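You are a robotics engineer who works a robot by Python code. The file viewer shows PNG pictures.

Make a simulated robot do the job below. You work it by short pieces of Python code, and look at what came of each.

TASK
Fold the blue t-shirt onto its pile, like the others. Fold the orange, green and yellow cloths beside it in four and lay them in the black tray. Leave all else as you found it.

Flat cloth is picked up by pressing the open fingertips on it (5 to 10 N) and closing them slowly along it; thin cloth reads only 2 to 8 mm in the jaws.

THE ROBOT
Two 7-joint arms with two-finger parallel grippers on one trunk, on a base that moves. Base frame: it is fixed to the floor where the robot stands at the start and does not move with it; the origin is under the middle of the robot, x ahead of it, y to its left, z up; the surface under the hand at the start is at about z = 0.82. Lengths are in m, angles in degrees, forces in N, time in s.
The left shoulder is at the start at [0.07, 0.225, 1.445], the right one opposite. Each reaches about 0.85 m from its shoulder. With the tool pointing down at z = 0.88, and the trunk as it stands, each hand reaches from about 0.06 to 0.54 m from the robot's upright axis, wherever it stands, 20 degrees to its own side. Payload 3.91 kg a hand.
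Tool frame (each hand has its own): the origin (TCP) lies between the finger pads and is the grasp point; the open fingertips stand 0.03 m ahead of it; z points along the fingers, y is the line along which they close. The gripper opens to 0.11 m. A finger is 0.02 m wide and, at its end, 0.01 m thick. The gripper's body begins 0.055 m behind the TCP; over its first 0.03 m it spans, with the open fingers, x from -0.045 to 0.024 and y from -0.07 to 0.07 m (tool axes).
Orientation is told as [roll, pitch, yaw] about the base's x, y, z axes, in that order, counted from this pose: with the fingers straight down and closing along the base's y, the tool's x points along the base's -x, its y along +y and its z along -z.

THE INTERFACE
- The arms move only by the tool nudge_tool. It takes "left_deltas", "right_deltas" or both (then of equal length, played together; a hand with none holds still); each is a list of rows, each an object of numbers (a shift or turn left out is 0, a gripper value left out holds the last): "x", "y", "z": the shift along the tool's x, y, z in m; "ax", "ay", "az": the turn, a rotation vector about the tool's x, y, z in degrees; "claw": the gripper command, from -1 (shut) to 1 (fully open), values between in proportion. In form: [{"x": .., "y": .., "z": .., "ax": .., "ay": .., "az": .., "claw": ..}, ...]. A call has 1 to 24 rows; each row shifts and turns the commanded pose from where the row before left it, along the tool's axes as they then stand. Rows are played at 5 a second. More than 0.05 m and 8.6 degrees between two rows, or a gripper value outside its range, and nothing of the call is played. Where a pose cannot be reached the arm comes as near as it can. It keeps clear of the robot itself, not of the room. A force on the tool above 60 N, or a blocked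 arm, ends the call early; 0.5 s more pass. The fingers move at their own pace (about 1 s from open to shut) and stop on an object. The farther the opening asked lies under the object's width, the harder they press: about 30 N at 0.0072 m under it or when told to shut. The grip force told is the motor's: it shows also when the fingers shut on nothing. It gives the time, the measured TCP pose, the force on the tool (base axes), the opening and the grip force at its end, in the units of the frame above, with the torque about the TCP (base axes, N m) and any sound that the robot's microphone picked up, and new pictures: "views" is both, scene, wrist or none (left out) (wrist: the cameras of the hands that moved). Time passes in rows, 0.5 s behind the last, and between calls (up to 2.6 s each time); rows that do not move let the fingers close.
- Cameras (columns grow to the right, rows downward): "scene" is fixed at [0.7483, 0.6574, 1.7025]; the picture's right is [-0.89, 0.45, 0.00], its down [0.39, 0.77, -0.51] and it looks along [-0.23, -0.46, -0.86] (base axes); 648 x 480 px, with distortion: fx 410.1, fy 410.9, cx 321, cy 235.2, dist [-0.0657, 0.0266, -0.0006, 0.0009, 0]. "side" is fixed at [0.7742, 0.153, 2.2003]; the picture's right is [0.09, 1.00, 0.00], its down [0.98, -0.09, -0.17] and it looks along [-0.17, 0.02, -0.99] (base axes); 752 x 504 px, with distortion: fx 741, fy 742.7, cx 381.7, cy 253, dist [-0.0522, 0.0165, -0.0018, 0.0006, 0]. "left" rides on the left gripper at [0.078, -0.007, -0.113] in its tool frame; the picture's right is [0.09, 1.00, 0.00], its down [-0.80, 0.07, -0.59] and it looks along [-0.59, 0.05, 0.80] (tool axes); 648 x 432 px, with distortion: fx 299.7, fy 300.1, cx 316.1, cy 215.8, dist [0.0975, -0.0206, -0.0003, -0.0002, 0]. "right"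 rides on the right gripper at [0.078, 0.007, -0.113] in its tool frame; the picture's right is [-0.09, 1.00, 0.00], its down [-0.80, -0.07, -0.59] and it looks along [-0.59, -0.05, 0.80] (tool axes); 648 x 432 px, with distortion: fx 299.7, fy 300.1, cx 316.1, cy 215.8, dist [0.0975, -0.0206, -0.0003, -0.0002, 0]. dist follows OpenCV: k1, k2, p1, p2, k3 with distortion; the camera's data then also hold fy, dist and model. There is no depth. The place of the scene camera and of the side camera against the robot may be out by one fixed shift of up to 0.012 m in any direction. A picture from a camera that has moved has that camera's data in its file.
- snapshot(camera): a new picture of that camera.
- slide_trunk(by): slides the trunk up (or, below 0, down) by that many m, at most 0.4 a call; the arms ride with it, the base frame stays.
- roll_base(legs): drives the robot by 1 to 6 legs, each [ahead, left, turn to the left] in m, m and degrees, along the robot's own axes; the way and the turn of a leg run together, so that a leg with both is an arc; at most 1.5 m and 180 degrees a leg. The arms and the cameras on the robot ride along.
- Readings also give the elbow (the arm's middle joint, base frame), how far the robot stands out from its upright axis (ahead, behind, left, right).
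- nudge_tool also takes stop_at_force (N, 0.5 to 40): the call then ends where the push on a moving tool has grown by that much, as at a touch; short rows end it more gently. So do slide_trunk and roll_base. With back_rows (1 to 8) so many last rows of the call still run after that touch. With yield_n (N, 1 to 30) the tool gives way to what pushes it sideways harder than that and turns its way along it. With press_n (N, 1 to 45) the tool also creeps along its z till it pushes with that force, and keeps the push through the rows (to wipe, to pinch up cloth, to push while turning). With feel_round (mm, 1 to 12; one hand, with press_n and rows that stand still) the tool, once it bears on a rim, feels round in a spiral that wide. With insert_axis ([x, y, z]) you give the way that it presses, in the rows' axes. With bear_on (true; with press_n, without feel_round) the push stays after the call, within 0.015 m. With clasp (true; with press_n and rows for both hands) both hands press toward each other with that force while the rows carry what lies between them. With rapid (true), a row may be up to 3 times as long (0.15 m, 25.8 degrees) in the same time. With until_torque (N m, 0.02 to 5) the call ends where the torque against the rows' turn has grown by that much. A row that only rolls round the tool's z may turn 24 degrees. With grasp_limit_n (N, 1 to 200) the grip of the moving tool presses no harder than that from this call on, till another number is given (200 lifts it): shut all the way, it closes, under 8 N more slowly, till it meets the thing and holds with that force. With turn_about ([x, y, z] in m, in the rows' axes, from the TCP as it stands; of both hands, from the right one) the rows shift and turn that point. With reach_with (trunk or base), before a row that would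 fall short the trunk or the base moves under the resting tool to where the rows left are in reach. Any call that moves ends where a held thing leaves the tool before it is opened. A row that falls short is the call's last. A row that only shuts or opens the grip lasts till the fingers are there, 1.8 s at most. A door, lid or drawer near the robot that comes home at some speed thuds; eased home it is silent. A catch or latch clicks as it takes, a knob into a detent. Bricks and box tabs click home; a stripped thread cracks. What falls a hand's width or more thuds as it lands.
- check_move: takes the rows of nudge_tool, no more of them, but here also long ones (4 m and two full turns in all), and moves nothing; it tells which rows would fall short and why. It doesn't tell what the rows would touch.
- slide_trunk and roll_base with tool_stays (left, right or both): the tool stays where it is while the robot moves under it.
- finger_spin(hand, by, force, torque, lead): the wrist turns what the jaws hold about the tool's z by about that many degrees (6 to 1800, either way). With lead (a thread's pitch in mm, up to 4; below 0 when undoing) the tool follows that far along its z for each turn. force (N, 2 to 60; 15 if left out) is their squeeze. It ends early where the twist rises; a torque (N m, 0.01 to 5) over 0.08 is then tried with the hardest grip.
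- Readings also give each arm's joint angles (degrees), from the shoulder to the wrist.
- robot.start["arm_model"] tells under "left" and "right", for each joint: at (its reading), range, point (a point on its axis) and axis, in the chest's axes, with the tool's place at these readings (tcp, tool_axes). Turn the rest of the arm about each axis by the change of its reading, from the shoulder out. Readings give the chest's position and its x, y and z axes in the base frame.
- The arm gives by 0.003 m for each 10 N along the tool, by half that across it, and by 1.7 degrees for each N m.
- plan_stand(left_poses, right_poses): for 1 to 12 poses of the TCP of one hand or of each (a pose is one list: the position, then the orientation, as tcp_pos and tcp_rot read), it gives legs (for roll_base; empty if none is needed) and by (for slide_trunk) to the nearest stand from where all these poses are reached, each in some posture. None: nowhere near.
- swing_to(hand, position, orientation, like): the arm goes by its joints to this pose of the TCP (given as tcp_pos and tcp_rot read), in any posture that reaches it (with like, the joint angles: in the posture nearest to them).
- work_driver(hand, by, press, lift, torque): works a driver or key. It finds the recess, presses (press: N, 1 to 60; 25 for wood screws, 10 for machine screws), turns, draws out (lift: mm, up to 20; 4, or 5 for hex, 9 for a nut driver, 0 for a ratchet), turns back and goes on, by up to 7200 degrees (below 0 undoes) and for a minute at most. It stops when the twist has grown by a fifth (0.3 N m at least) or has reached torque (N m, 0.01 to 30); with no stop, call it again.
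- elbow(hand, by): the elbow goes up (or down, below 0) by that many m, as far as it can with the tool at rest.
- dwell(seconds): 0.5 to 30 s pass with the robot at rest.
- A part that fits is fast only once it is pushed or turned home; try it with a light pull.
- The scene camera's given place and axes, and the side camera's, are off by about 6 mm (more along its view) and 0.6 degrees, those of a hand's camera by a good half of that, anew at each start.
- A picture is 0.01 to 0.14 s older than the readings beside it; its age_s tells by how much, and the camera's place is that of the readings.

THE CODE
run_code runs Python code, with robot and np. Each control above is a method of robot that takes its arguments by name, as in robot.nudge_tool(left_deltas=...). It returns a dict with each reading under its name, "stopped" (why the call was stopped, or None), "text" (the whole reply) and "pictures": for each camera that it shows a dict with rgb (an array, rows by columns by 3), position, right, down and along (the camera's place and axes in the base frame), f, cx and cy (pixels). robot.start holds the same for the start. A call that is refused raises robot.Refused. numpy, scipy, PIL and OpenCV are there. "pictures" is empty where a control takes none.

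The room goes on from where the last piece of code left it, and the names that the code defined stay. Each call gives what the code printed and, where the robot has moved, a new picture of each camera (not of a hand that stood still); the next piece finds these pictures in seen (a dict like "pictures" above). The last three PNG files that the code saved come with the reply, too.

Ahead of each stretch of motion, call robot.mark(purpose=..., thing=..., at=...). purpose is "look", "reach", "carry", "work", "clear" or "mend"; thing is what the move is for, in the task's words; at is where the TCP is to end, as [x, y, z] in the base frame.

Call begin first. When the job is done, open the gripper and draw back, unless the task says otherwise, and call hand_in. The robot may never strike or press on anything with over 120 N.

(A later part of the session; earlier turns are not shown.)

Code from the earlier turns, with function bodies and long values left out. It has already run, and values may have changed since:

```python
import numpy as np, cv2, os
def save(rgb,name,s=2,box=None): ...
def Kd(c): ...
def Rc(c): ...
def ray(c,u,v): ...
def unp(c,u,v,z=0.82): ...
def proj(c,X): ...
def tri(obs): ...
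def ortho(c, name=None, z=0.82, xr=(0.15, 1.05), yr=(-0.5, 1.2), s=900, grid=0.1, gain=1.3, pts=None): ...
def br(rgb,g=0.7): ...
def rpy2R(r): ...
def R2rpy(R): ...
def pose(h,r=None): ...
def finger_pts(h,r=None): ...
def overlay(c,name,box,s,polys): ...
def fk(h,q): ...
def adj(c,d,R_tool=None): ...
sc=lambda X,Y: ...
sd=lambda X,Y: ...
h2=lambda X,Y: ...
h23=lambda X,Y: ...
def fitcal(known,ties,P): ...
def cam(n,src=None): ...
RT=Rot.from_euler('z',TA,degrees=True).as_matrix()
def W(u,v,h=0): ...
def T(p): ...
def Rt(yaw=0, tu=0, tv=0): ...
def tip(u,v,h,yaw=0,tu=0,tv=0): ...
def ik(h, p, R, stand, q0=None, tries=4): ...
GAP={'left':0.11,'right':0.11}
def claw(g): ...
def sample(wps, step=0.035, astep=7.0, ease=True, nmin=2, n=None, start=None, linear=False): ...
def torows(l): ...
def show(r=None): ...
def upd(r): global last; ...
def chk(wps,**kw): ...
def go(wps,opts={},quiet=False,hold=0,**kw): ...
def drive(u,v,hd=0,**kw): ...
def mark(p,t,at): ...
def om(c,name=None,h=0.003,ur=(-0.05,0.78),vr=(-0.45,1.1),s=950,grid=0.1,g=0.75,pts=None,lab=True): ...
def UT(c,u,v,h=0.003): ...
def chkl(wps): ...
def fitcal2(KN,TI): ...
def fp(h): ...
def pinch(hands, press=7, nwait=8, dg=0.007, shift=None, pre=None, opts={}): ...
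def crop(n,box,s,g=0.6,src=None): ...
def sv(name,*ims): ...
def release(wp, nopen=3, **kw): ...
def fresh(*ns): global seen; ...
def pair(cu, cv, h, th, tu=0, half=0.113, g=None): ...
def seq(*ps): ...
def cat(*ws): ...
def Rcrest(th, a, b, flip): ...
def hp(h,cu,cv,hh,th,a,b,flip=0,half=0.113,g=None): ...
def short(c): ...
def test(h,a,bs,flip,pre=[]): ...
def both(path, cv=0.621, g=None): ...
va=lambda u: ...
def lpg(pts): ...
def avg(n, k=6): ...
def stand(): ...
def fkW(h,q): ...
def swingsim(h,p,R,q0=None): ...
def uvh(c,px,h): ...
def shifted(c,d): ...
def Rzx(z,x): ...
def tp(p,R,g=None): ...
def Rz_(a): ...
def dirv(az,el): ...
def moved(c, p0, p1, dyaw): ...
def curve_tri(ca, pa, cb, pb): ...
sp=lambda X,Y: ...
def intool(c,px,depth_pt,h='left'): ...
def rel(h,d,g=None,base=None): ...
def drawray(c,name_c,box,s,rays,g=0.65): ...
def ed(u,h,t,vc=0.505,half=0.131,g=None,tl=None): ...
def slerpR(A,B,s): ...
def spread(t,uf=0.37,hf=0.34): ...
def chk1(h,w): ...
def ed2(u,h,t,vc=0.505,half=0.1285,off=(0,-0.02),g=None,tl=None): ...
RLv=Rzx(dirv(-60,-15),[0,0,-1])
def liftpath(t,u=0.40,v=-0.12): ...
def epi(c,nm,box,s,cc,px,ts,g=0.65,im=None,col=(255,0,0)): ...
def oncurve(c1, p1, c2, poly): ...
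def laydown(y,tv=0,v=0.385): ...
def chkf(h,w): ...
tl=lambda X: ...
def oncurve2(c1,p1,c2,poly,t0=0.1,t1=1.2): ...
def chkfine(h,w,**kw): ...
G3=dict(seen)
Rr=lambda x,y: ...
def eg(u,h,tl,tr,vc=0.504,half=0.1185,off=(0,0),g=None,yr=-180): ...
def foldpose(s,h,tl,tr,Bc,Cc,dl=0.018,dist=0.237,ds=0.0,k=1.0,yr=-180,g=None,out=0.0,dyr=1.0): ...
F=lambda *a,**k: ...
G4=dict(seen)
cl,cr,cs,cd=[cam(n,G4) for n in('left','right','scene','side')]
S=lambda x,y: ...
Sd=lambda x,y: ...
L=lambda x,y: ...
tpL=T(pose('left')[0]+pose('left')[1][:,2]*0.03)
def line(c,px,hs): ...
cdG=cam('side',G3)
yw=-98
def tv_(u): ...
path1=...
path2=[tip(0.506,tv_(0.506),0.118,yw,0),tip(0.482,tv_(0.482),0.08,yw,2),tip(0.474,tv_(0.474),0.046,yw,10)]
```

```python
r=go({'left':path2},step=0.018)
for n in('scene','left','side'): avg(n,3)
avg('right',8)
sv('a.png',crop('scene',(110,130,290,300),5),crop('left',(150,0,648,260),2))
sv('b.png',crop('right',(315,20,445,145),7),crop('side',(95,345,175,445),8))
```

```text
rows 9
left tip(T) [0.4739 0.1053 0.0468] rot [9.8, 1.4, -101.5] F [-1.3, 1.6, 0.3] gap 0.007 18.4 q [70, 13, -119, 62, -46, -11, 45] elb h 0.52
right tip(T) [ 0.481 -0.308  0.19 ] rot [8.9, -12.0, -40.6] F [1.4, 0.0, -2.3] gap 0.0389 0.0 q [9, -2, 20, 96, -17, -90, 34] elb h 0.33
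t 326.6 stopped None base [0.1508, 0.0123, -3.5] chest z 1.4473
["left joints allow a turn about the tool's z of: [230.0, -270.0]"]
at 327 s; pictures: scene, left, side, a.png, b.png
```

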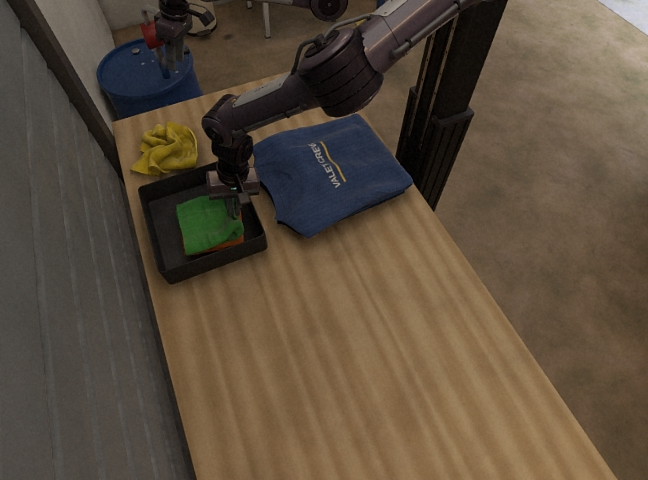

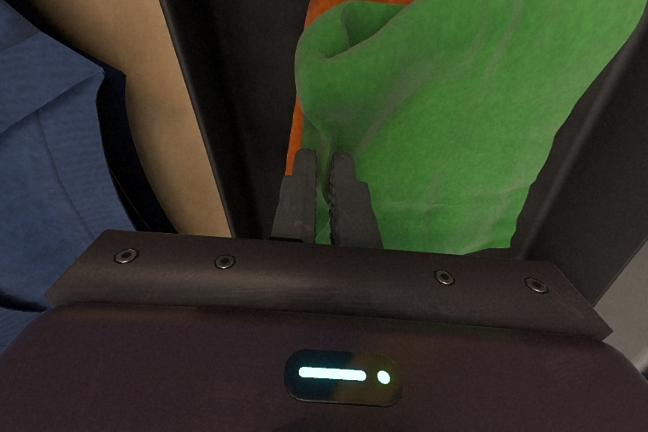

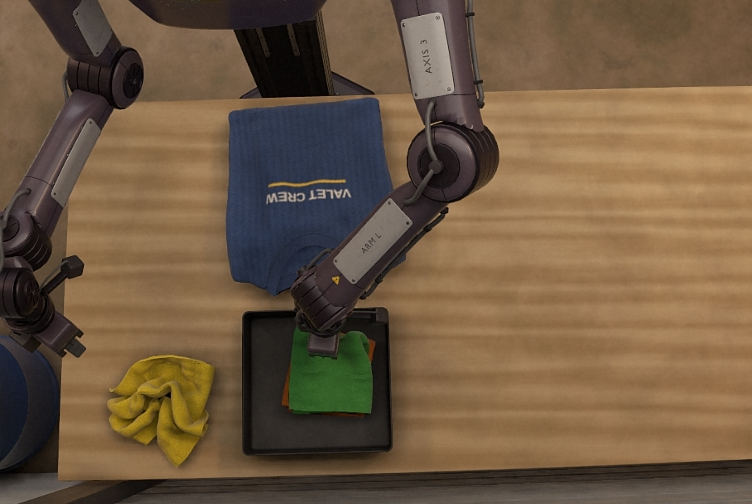

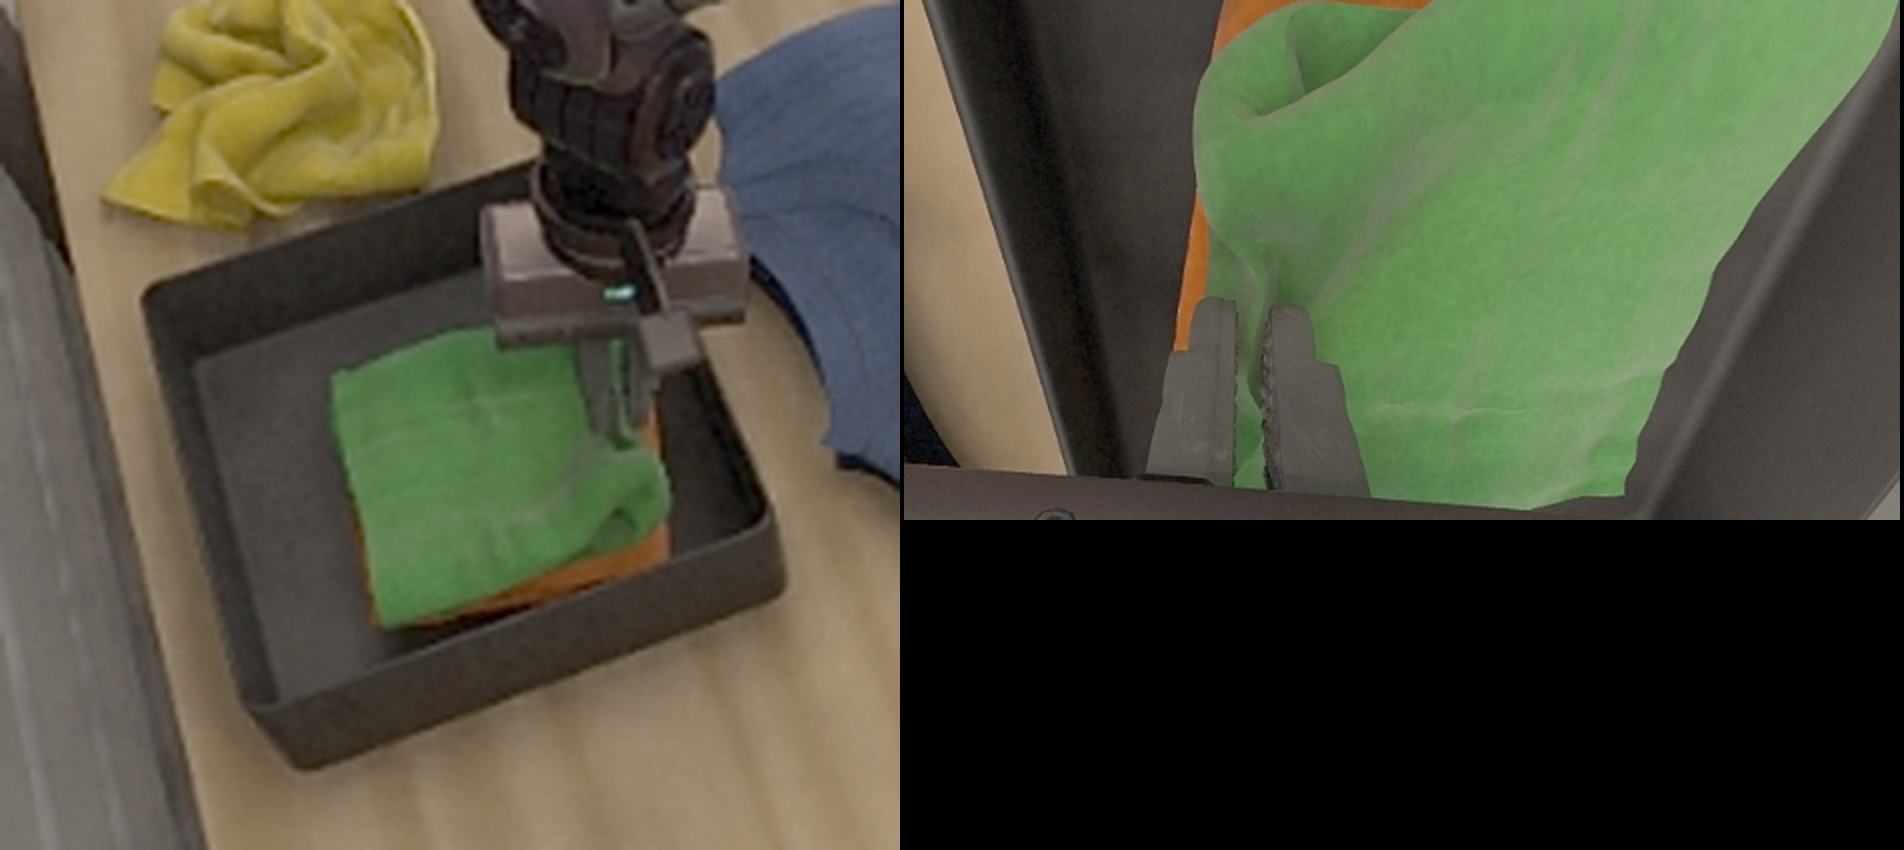

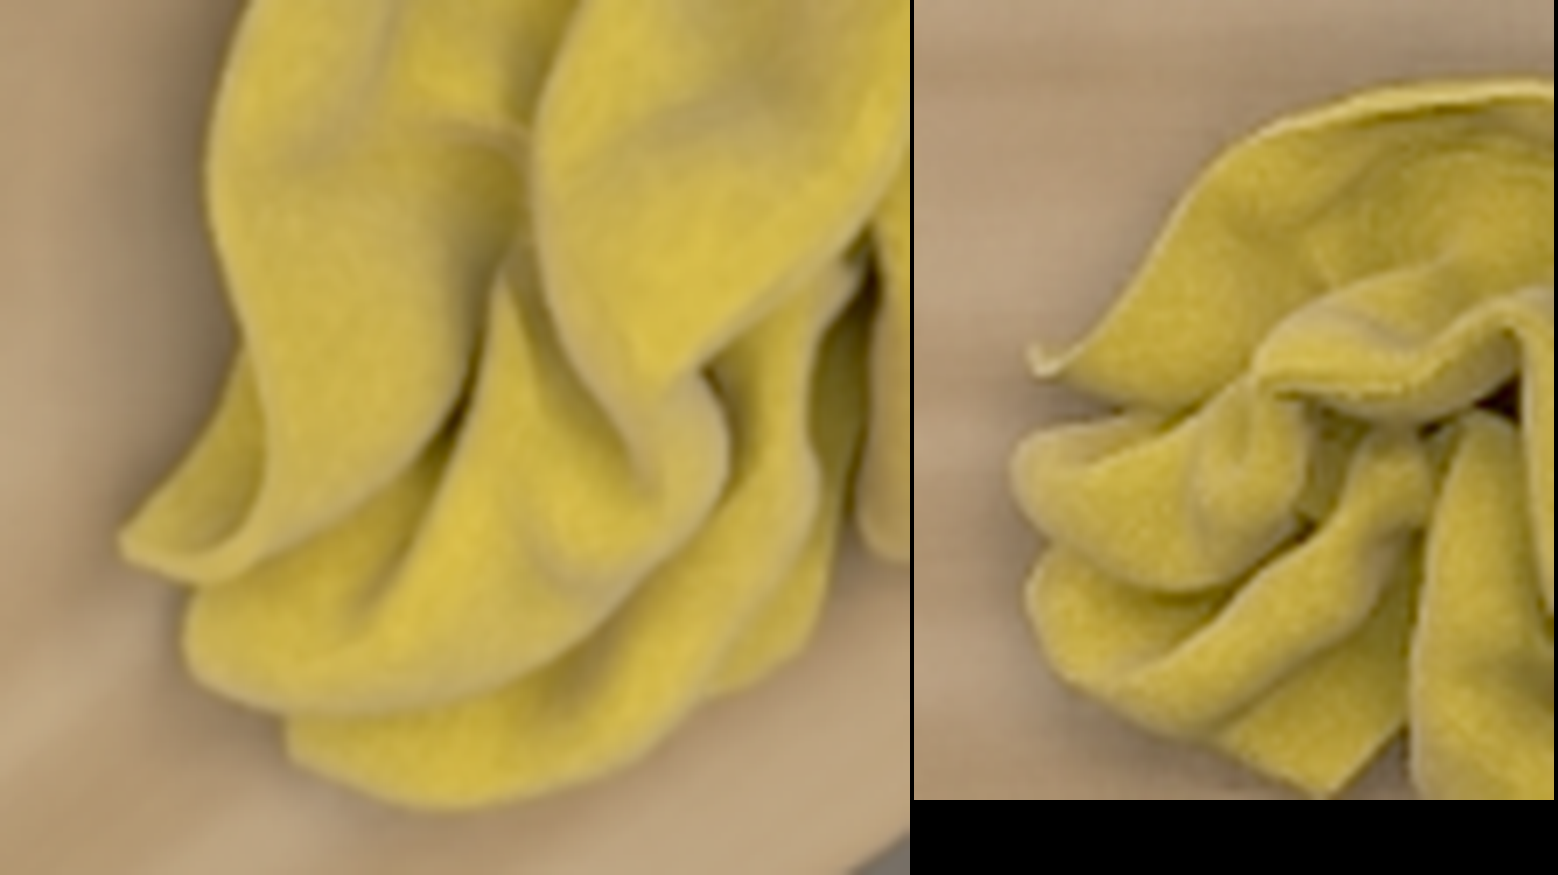

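```python
avg('side',8);avg('scene',8);Y0=dict(seen)
cr,cd,cs=[cam(n,Y0) for n in('right','side','scene')]
Rr=lambda x,y:(315+x/7-0.5,20+y/7-0.5)
Sd=lambda x,y:(95+(x-914)/8-0.5,345+y/8-0.5)
for nm,obs in dict(tip=[(cr,*Rr(122,540)),(cd,*Sd(1035,350))],apex=[(cr,*Rr(200,577)),(cd,*Sd(1045,375))],lobe=[(cr,*Rr(188,630)),(cd,*Sd(1015,460))],Y2=[(cr,*Rr(808,650)),(cd,*Sd(1328,797))]).items():
    X,e_=tri(obs);print(nm,T(X).round(4),np.round(e_,4),proj(cs,X).round(1))
rimS=[Sd(*p) for p in[(1045,372),(1075,358),(1110,325),(1150,255),(1185,200),(1240,150),(1300,118),(1400,90),(1520,82)]]
for p in[(230,558),(258,505),(265,440),(248,350),(218,250),(210,170),(225,70)]:
    X,d=oncurve2(cr,Rr(*p),cd,rimS,0.2,0.4);print('rim',T(X).round(4),round(d,1))
print('lower edge',[UT(cr,*Rr(*p),0.003).round(3).tolist() for p in[(122,540),(170,485),(215,410),(240,345)]])
foldS=[Sd(*p) for p in[(1050,378),(1100,398),(1150,412),(1190,408),(1240,378)]]
for p in[(260,555),(330,510),(410,445),(455,380)]:
    X,d=oncurve2(cr,Rr(*p),cd,foldS,0.2,0.4);print('back of fold',T(X).round(4),round(d,1))
lobeS=[Sd(*p) for p in[(1015,470),(1030,440),(1080,420),(1150,412)]]
print('lobe near edge',[[UT(cd,*p,h).round(3).tolist() for p in lobeS] for h in(0.005,0.02)])
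```

```text
tip [ 0.5534 -0.3016  0.0151] [0.0011 0.0011] [[168.7 122.6]]
apex [ 0.5591 -0.2946  0.0279] [0.0012 0.0012] [[166.  121.5]]
lobe [ 0.5773 -0.3059  0.0083] [0.001 0.001] [[161.2 125.8]]
Y2 [ 0.6539 -0.2325  0.0127] [0.0001 0.0001] [[139.5 149.7]]
rim [ 0.5576 -0.2903  0.033 ] 0.1
rim [ 0.5537 -0.2829  0.034 ] 0.0
rim [ 0.5481 -0.2773  0.0321] 0.1
rim [ 0.5379 -0.2725  0.0298] 0.1
rim [ 0.528  -0.2686  0.0237] 0.1
rim [ 0.5201 -0.264   0.0227] 0.1
rim [ 0.513  -0.2563  0.0217] 0.1
lower edge [[0.56, -0.304, 0.003], [0.559, -0.294, 0.003], [0.555, -0.282, 0.003], [0.55, -0.274, 0.003]]
back of fold [ 0.5611 -0.287   0.0318] 0.1
back of fold [ 0.5653 -0.2763  0.0281] 0.1
back of fold [ 0.567  -0.2631  0.0262] 0.1
back of fold [ 0.563  -0.2538  0.0279] 0.1
lobe near edge [[[0.58, -0.308, 0.005], [0.573, -0.305, 0.005], [0.569, -0.293, 0.005], [0.568, -0.277, 0.005]], [[0.58, -0.303, 0.02], [0.573, -0.299, 0.02], [0.569, -0.288, 0.02], [0.568, -0.272, 0.02]]]
at 327 s; pictures: none, as the robot has not moved
```

```python
RY=Rt(-68,10,22);zY=RT.T@RY[:,2];pY=np.array([0.556,-0.287,0.018]);hov=pY-zY*0.065;print(zY.round(2),hov.round(3))
pl=T(pose('left')[0]+pose('left')[1][:,2]*0.03);RL_=pose('left')[1];RR_=pose('right')[1];pr=T(pose('right')[0]+RR_[:,2]*0.03)
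wp={'left':[tp(pl+[-0.002,0,0],RL_,0.03),tp(pl+[-0.008,0.001,0.022],RL_,0.03),tp(pl+[-0.022,0.003,0.07],Rt(-96,12),0.032),tp((0.39,0.105,0.2),slerpR(RL_,RLv,0.5),0.036),tp((0.326,0.105,0.27),RLv,0.04)],
    'right':[tp(pr,RR_,0.039),tp(pr+(hov-pr)*0.08,slerpR(RR_,RY,0.08),0.039),tp(pr+(hov-pr)*0.25,slerpR(RR_,RY,0.25),0.038),tp(pr+(hov-pr)*0.65+[0.005,0,0.005],slerpR(RR_,RY,0.7),0.037),tp(hov,RY,0.036)]}
r=chk({h:w[1:] for h,w in wp.items()},step=0.025,astep=7)
print(chkf('right',wp['right'][1:]+[tp(pY,RY)]))
if 'every row' in r['text']:
    mark('clear','green cloth',wp['left'][-1][0])
    r=release(wp,nopen=3,step=0.025,astep=7)
    for n in('scene','side','right'): avg(n,5)
    Y1_=dict(seen)
    sv('a.png',crop('scene',(110,110,290,300),5),crop('side',(230,290,420,480),4.6))
    sv('b.png',crop('right',(150,0,520,260),4))
```

```text
[ 0.17  0.37 -0.91] [ 0.545 -0.311  0.077]
rows 16 every row is in reach
OK
left tip(T) [0.3251 0.1066 0.2686] rot [0.6, -75.2, -64.5] F [-1.8, 1.2, -4.1] gap 0.04 0.2 q [52, 75, -114, 120, 24, 16, 46] elb h 0.56
right tip(T) [ 0.5449 -0.3105  0.0802] rot [17.9, 16.4, -68.9] F [-0.2, 0.9, -1.0] gap 0.0361 0.1 q [35, 1, 43, 46, -6, -79, 38] elb h 0.39
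t 331.4 stopped None base [0.1508, 0.0123, -3.5] chest z 1.4473
at 331 s; pictures: scene, right, left, side, a.png, b.png
```

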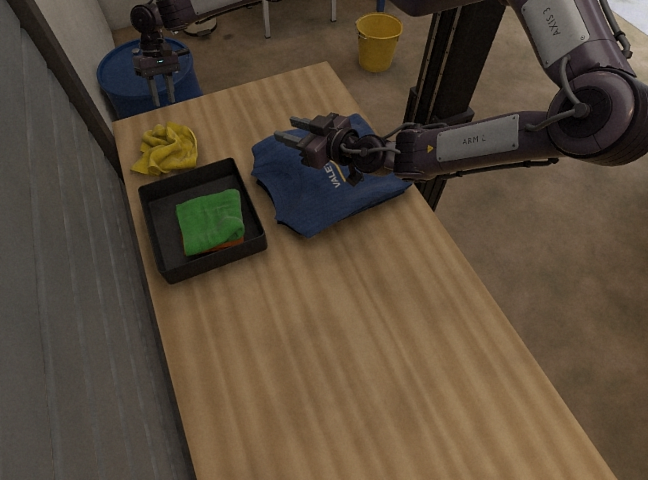

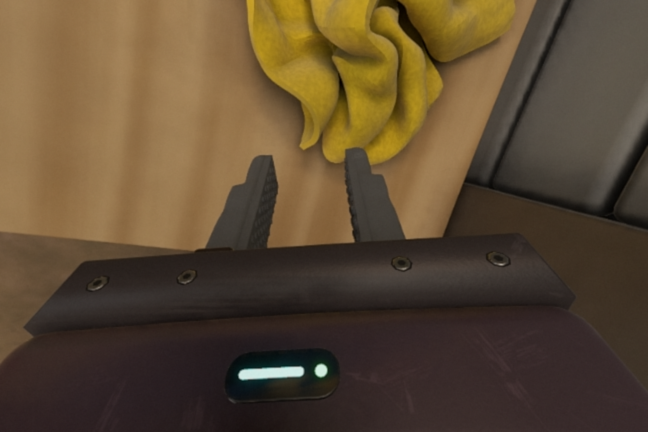

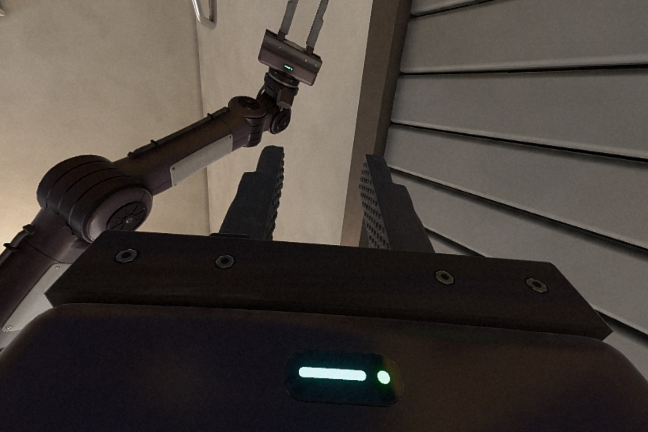

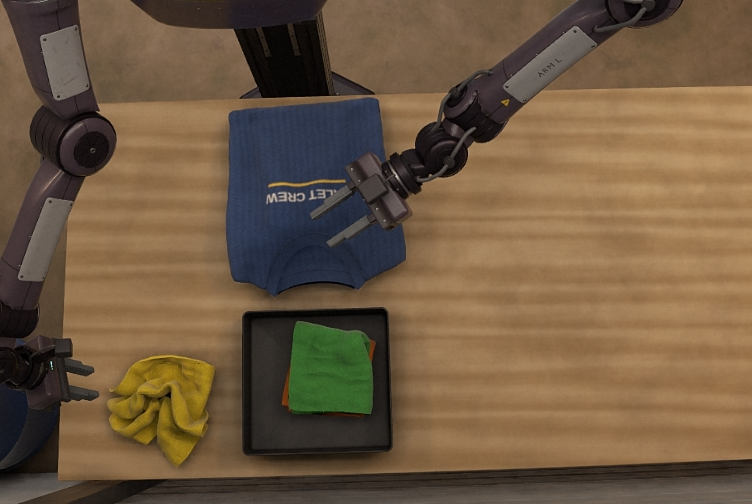

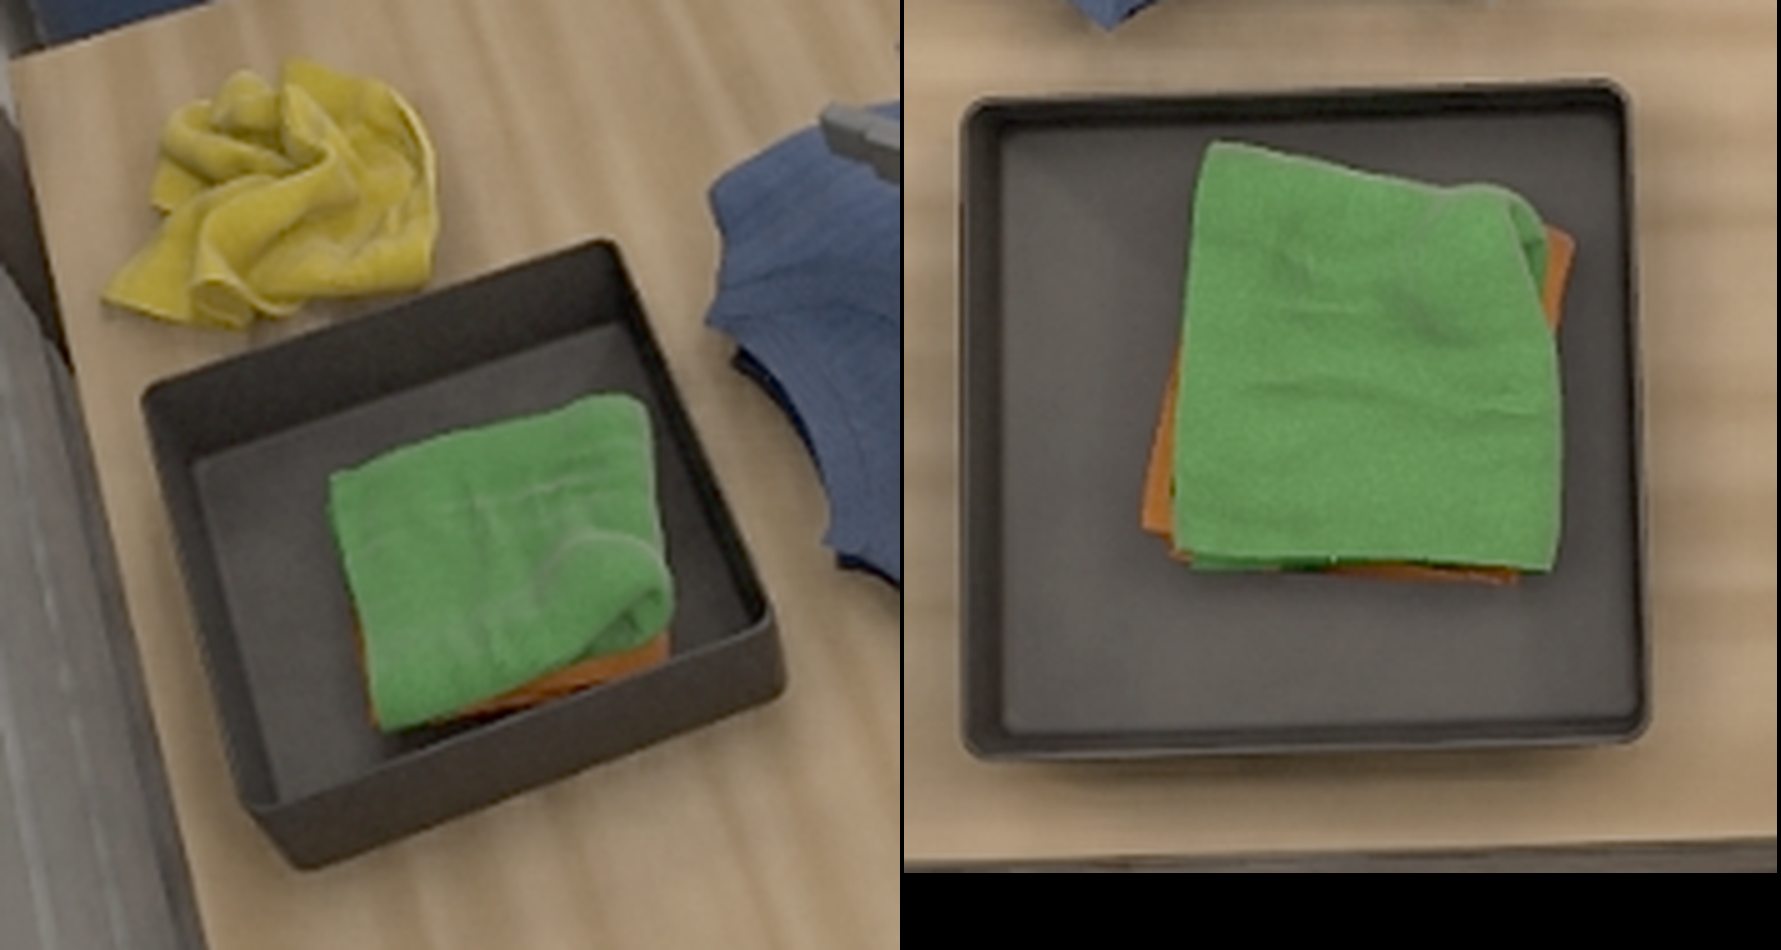

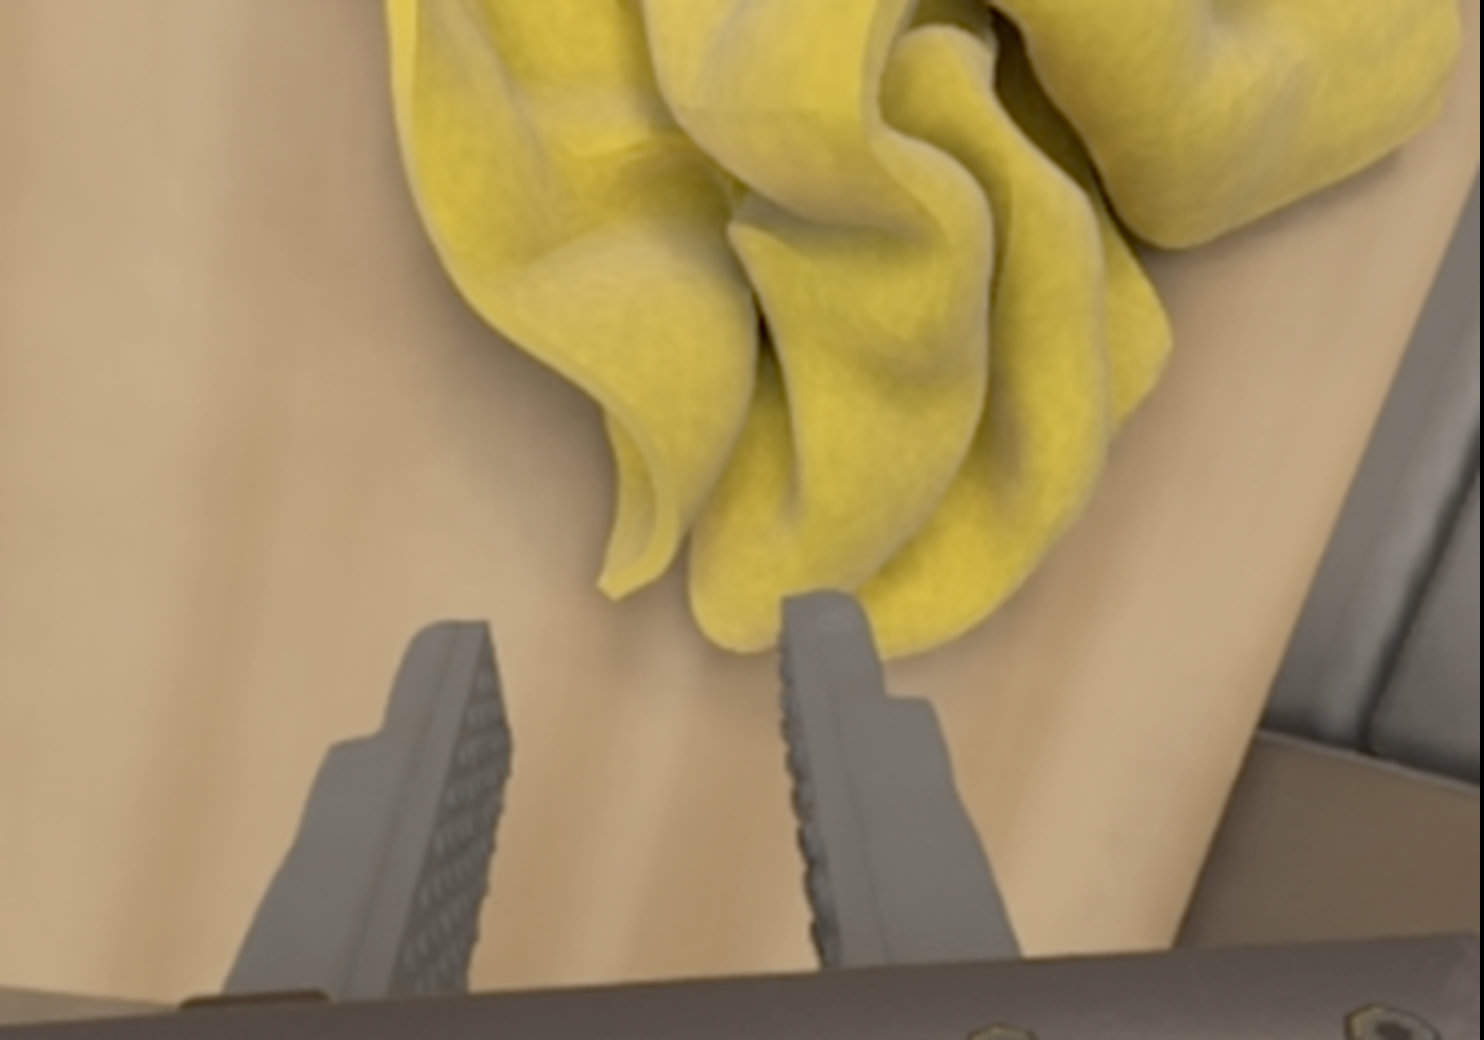

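```python
c0,c1=cam('right',Y0),cam('right',Y1_);cd=cam('side',Y1_);cs=cam('scene',Y1_)
R0_=lambda x,y:(315+x/7-0.5,20+y/7-0.5);R1_=lambda x,y:(150+x/4-0.5,y/4-0.5)
pR,RR=pose('right');tr=lambda X:(RR.T@(X-pR)).round(4)
for nm,(p0_,p1_) in dict(tip=((122,540),(606,592)),trough_end=((370,610),(797,505)),crest_top=((505,275),(732,232)),Y2=((808,650),(1170,345))).items():
    X,e_=tri([(c0,*R0_(*p0_)),(c1,*R1_(*p1_))]);print(nm,T(X).round(4),tr(X),np.round(e_,4))
rim0=[R0_(*p) for p in[(122,545),(160,565),(200,575),(230,558),(258,505),(265,440),(248,350),(218,250),(210,170),(225,70)]]
for p in[(640,580),(662,555),(668,520),(660,475),(635,430),(600,392),(550,355),(480,305)]:
    X,d=oncurve2(c1,R1_(*p),c0,rim0,0.15,0.3);print('rim',T(X).round(4),tr(X),round(d,1))
for p in[(640,580),(662,555),(668,520),(660,475),(635,430),(600,392),(550,355),(480,305)]:
    X,d=oncurve2(c1,R1_(*p),cd,rimS,0.15,0.3);print('rim/side',T(X).round(4),tr(X),round(d,1))
low0=[R0_(*p) for p in[(122,535),(170,485),(215,410),(240,345)]]
for p in[(612,540),(620,490),(615,440)]:
    X,d=oncurve2(c1,R1_(*p),c0,low0,0.15,0.3);print('low',T(X).round(4),tr(X),round(d,1))
cre0=[R0_(*p) for p in[(370,610),(420,530),(465,420),(490,330),(505,275)]]
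for p in[(803,470),(800,410),(785,350),(760,290)]:
    X,d=oncurve2(c1,R1_(*p),c0,cre0,0.15,0.3);print('crest',T(X).round(4),tr(X),round(d,1))
lob0=[R0_(*p) for p in[(200,590),(186,630),(195,670),(240,700),(300,712)]]
for p in[(693,540),(692,600),(715,642),(750,652)]:
    X,d=oncurve2(c1,R1_(*p),c0,lob0,0.15,0.3);print('lobe edge',T(X).round(4),tr(X),round(d,1))
```

```text
tip [ 0.555  -0.3028  0.0132] [-0.0163 -0.0082  0.0957] [0.0001 0.0001]
trough_end [ 0.5801 -0.2803  0.0315] [-0.0016  0.027   0.0916] [0.0004 0.0004]
crest_top [ 0.5615 -0.2416  0.0184] [0.0359 0.0187 0.1148] [0.0001 0.0001]
Y2 [ 0.6552 -0.2329  0.0105] [0.0036 0.1036 0.141 ] [0.0006 0.0006]
rim [ 0.5584 -0.299   0.022 ] [-0.0119 -0.0013  0.0897] 0.1
rim [ 0.5594 -0.2941  0.0285] [-0.0061  0.0031  0.0858] 0.1
rim [ 0.5591 -0.2883  0.0285] [-0.001   0.0046  0.0879] 0.1
rim [ 0.5783 -0.2762 -0.0549] [-0.0216  0.0012  0.1717] 0.0
rim [ 0.5495 -0.2764  0.0309] [0.0139 0.0006 0.0885] 1.3
rim [ 0.5385 -0.2748  0.0512] [ 0.0255 -0.0029  0.0687] 1.6
rim [ 0.5485 -0.2579 -0.06  ] [ 0.0048 -0.0213  0.1782] 0.1
rim [ 0.5196 -0.2693  0.0542] [ 0.0387 -0.0172  0.0649] 0.1
rim/side [ 0.56   -0.2991  0.0162] [-0.0143 -0.0017  0.0952] 1.4
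rim/side [ 0.5593 -0.2941  0.0289] [-0.0059  0.0031  0.0853] 0.9
rim/side [ 0.5571 -0.2885  0.0352] [0.0015 0.0048 0.0813] 0.0
rim/side [ 0.5539 -0.2823  0.0362] [0.0085 0.0041 0.0822] 0.1
rim/side [ 0.5485 -0.2768  0.0353] [0.0152 0.0008 0.0842] 0.1
rim/side [ 0.5419 -0.2729  0.0347] [ 0.0211 -0.0041  0.0851] 0.1
rim/side [ 0.5337 -0.2696  0.0315] [ 0.0264 -0.0114  0.0878] 0.1
rim/side [ 0.5227 -0.265   0.0246] [ 0.0329 -0.0218  0.094 ] 0.1
low [ 0.5543 -0.2936  0.0121] [-0.0083 -0.0062  0.1   ] 0.1
low [ 0.556  -0.2845  0.0025] [-0.0038 -0.0046  0.1125] 0.0
low [ 0.5547 -0.2757 -0.0049] [ 0.0023 -0.0051  0.1223] 0.1
crest [ 0.5813 -0.2745  0.0263] [0.0015 0.0284 0.0987] 0.0
crest [ 0.5813 -0.2642  0.0173] [0.0079 0.0291 0.1107] 0.1
crest [ 0.5768 -0.2553  0.0145] [0.0167 0.027  0.1159] 0.0
crest [ 0.5696 -0.2477  0.0147] [0.0263 0.0231 0.1173] 0.1
lobe edge [ 0.5474 -0.2918  0.0828] [0.016  0.0091 0.035 ] 0.0
lobe edge [ 0.5722 -0.3005  0.0109] [-0.0218  0.0074  0.1015] 0.0
lobe edge [ 0.5753 -0.3065  0.0207] [-0.0256  0.0111  0.0909] 0.5
lobe edge [ 0.5879 -0.3076  0.0066] [-0.0355  0.0179  0.1054] 0.1
at 331 s; pictures: none, as the robot has not moved
```

```python
w=[rel('right',(0.002,0.001,0.035),0.027),rel('right',(0.002,0.001,0.069),0.026)]
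mark('reach','yellow cloth',w[-1][0])
o=sample({'right':w},step=0.014);rows=torows(o['right'])+[dict(claw=claw(0.026)),dict(claw=claw(0.016)),dict(claw=-1.0),dict(claw=-1.0),dict(claw=-1.0)]
r=upd(robot.nudge_tool(right_deltas=rows));GAP['right']=0.0;show()
avg('right',3);fresh('scene','side')
sv('b.png',crop('right',(150,0,520,260),3),crop('scene',(120,70,230,190),6.5))
```

```text
left tip(T) [0.3245 0.1055 0.269 ] rot [0.7, -75.2, -64.6] F [-1.4, 0.2, -4.2] gap 0.04 0.1 q [52, 75, -114, 120, 24, 16, 46] elb h 0.56
right tip(T) [ 0.5573 -0.285   0.0205] rot [18.1, 16.1, -68.8] F [-0.2, -0.2, -0.5] gap 0.028 0.1 q [45, 9, 41, 13, -3, -59, 35] elb h 0.43
t 333.2 stopped None base [0.1509, 0.0123, -3.5] chest z 1.4473
at 333 s; pictures: scene, right, side, b.png
```

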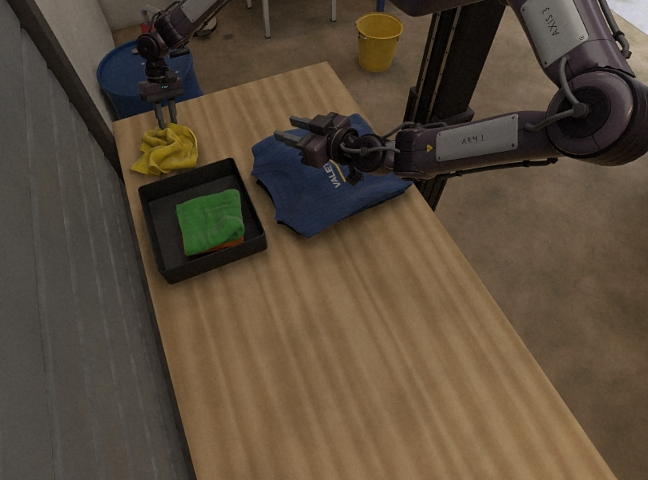

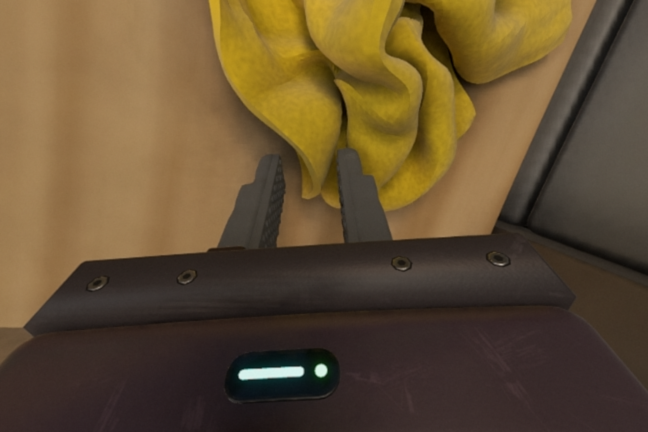

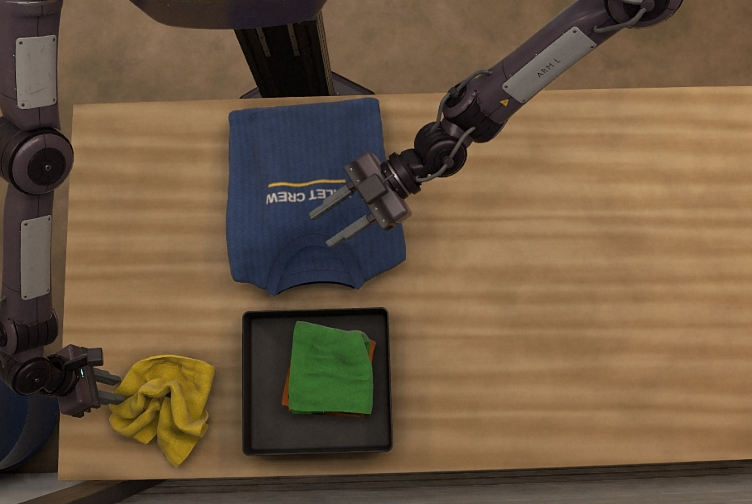

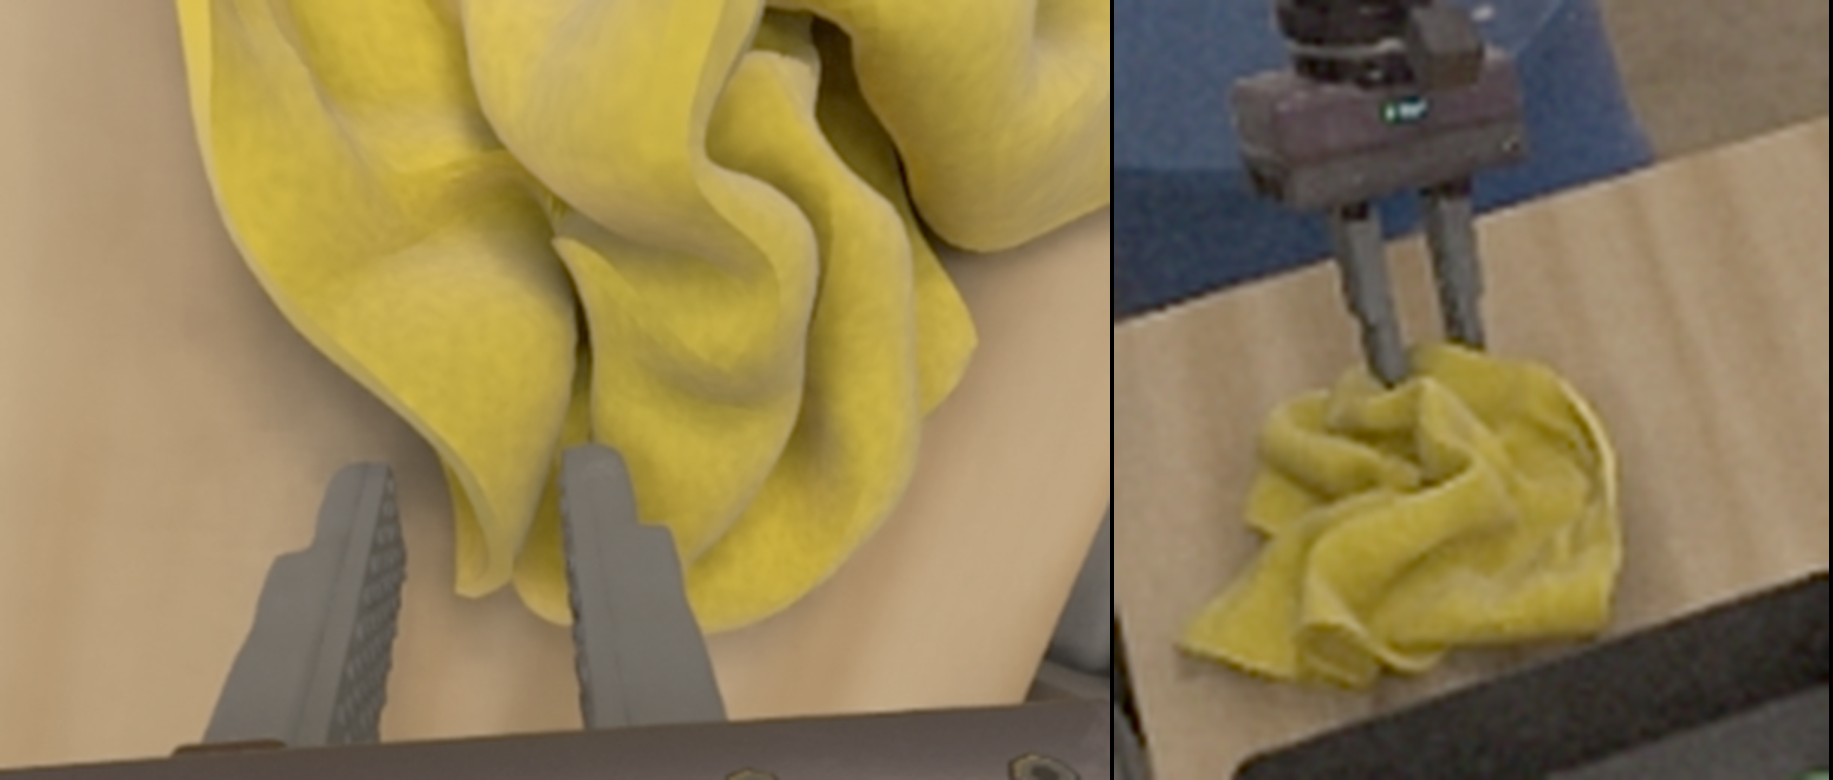

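```python
print(r['text']);print(rows)
```

```text
time_s: 333.2
left_tcp_pos: [0.5218, 0.1107, 1.0967]
left_tcp_rot: [0.7, -75.2, -64.6]
left_force: [-1.4, 0.2, -4.2]
left_torque: [-0.44, -0.24, -0.17]
left_finger_gap: 0.04
left_finger_force: 0.1
left_joint angles: [51.7, 74.7, -114.4, 119.9, 23.9, 15.7, 46.0]
left_elbow: [0.319, 0.515, 1.381]
right_tcp_pos: [0.7362, -0.3306, 0.8679]
right_tcp_rot: [18.1, 16.1, -68.8]
right_force: [-0.2, -0.2, -0.5]
right_torque: [0.01, -0.07, 0.25]
right_finger_gap: 0.028
right_finger_force: 0.1
right_joint angles: [45.2, 9.4, 40.8, 13.0, -3.1, -58.6, 35.3]
right_elbow: [0.422, -0.289, 1.251]
right hand out of reach, approached as far as the arm can: row 7 (row 7: the arm is stretched; short by 0.004 m and 0.0 degrees)
right joints allow a turn about the tool's z of: [150.0, -210.0]
trunk travel left (down, up): [-0.942, -0.002]
robot x, y, heading: [0.1509, 0.0123, -3.5]
stands out: [0.66, 0.26, 0.58, 0.44]
chest position: [0.1548, 0.0142, 1.4473]
chest axes: [[0.9984, -0.056, -0.0036], [0.056, 0.9984, -0.0004], [0.0036, 0.0002, 1.0]]
[{'x': 0.000537965106706785, 'y': 0.0002685989805068151, 'z': 0.0066466362642798715, 'ax': -1.6803611892475755e-15, 'ay': -1.3808268763713617e-15, 'az': 8.786314245972864e-15, 'claw': -0.3765511577567151}, {'x': 0.0007929589674445809, 'y': 0.0003951162053357253, 'z': 0.012093221719384633, 'ax': 0.0, 'ay': 0.0, 'az': 0.0, 'claw': -0.4330904528515689}, {'x': 0.0005426346806330305, 'y': 0.0002718535225146787, 'z': 0.012096954188251017, 'ax': 0.0, 'ay': 0.0, 'az': 0.0, 'claw': -0.48962974794642256}, {'x': 0.0002901610079657578, 'y': 0.00014803586349773615, 'z': 0.012099340944635157, 'ax': 0.0, 'ay': 0.0, 'az': 0.0, 'claw': -0.5133405183373652}, {'x': 6.191800153213717e-05, 'y': 3.0474616255648226e-05, 'z':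 0.012116898318201234, 'ax': 0.0, 'ay': 0.0, 'az': 0.0, 'claw': -0.5198206155166033}, {'x': -0.00010988802757753272, 'y': -5.598277961962668e-05, 'z': 0.009095099838739525, 'ax': 0.0, 'ay': 0.0, 'az': 0.0, 'claw': -0.524680688401032}, {'x': -0.00011574973670478751, 'y': -5.8096408490863626e-05, 'z': 0.004851848726508556, 'ax': 0.0, 'ay': 0.0, 'az': 0.0, 'claw': -0.5272727272727273}, {'claw': -0.5272727272727273}, {'claw': -0.7090909090909091}, {'claw': -1.0}, {'claw': -1.0}, {'claw': -1.0}]
at 333 s; pictures: none, as the robot has not moved
```

```python
r=upd(robot.nudge_tool(right_deltas=[dict(claw=claw(0.016)),dict(claw=-1.0),dict(claw=-1.0),dict(claw=-1.0)]));GAP['right']=0.0;show()
print([l for l in r['text'].split('\n') if 'reach' in l])
avg('right',3);fresh('scene','side')
sv('b.png',crop('right',(150,0,520,260),3),crop('scene',(120,70,230,190),6.5))
```

```text
left tip(T) [0.3247 0.1057 0.2689] rot [0.7, -75.2, -64.5] F [-1.9, 0.2, -4.4] gap 0.04 0.1 q [52, 75, -114, 120, 24, 16, 46] elb h 0.56
right tip(T) [ 0.5575 -0.2842  0.0198] rot [17.9, 16.1, -68.9] F [0.3, -0.5, -0.5] gap 0.0031 29.6 q [47, 10, 41, 10, -2, -57, 35] elb h 0.44
t 335.1 stopped None base [0.1509, 0.0123, -3.5] chest z 1.4473
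[]
at 335 s; pictures: scene, right, side, b.png
```

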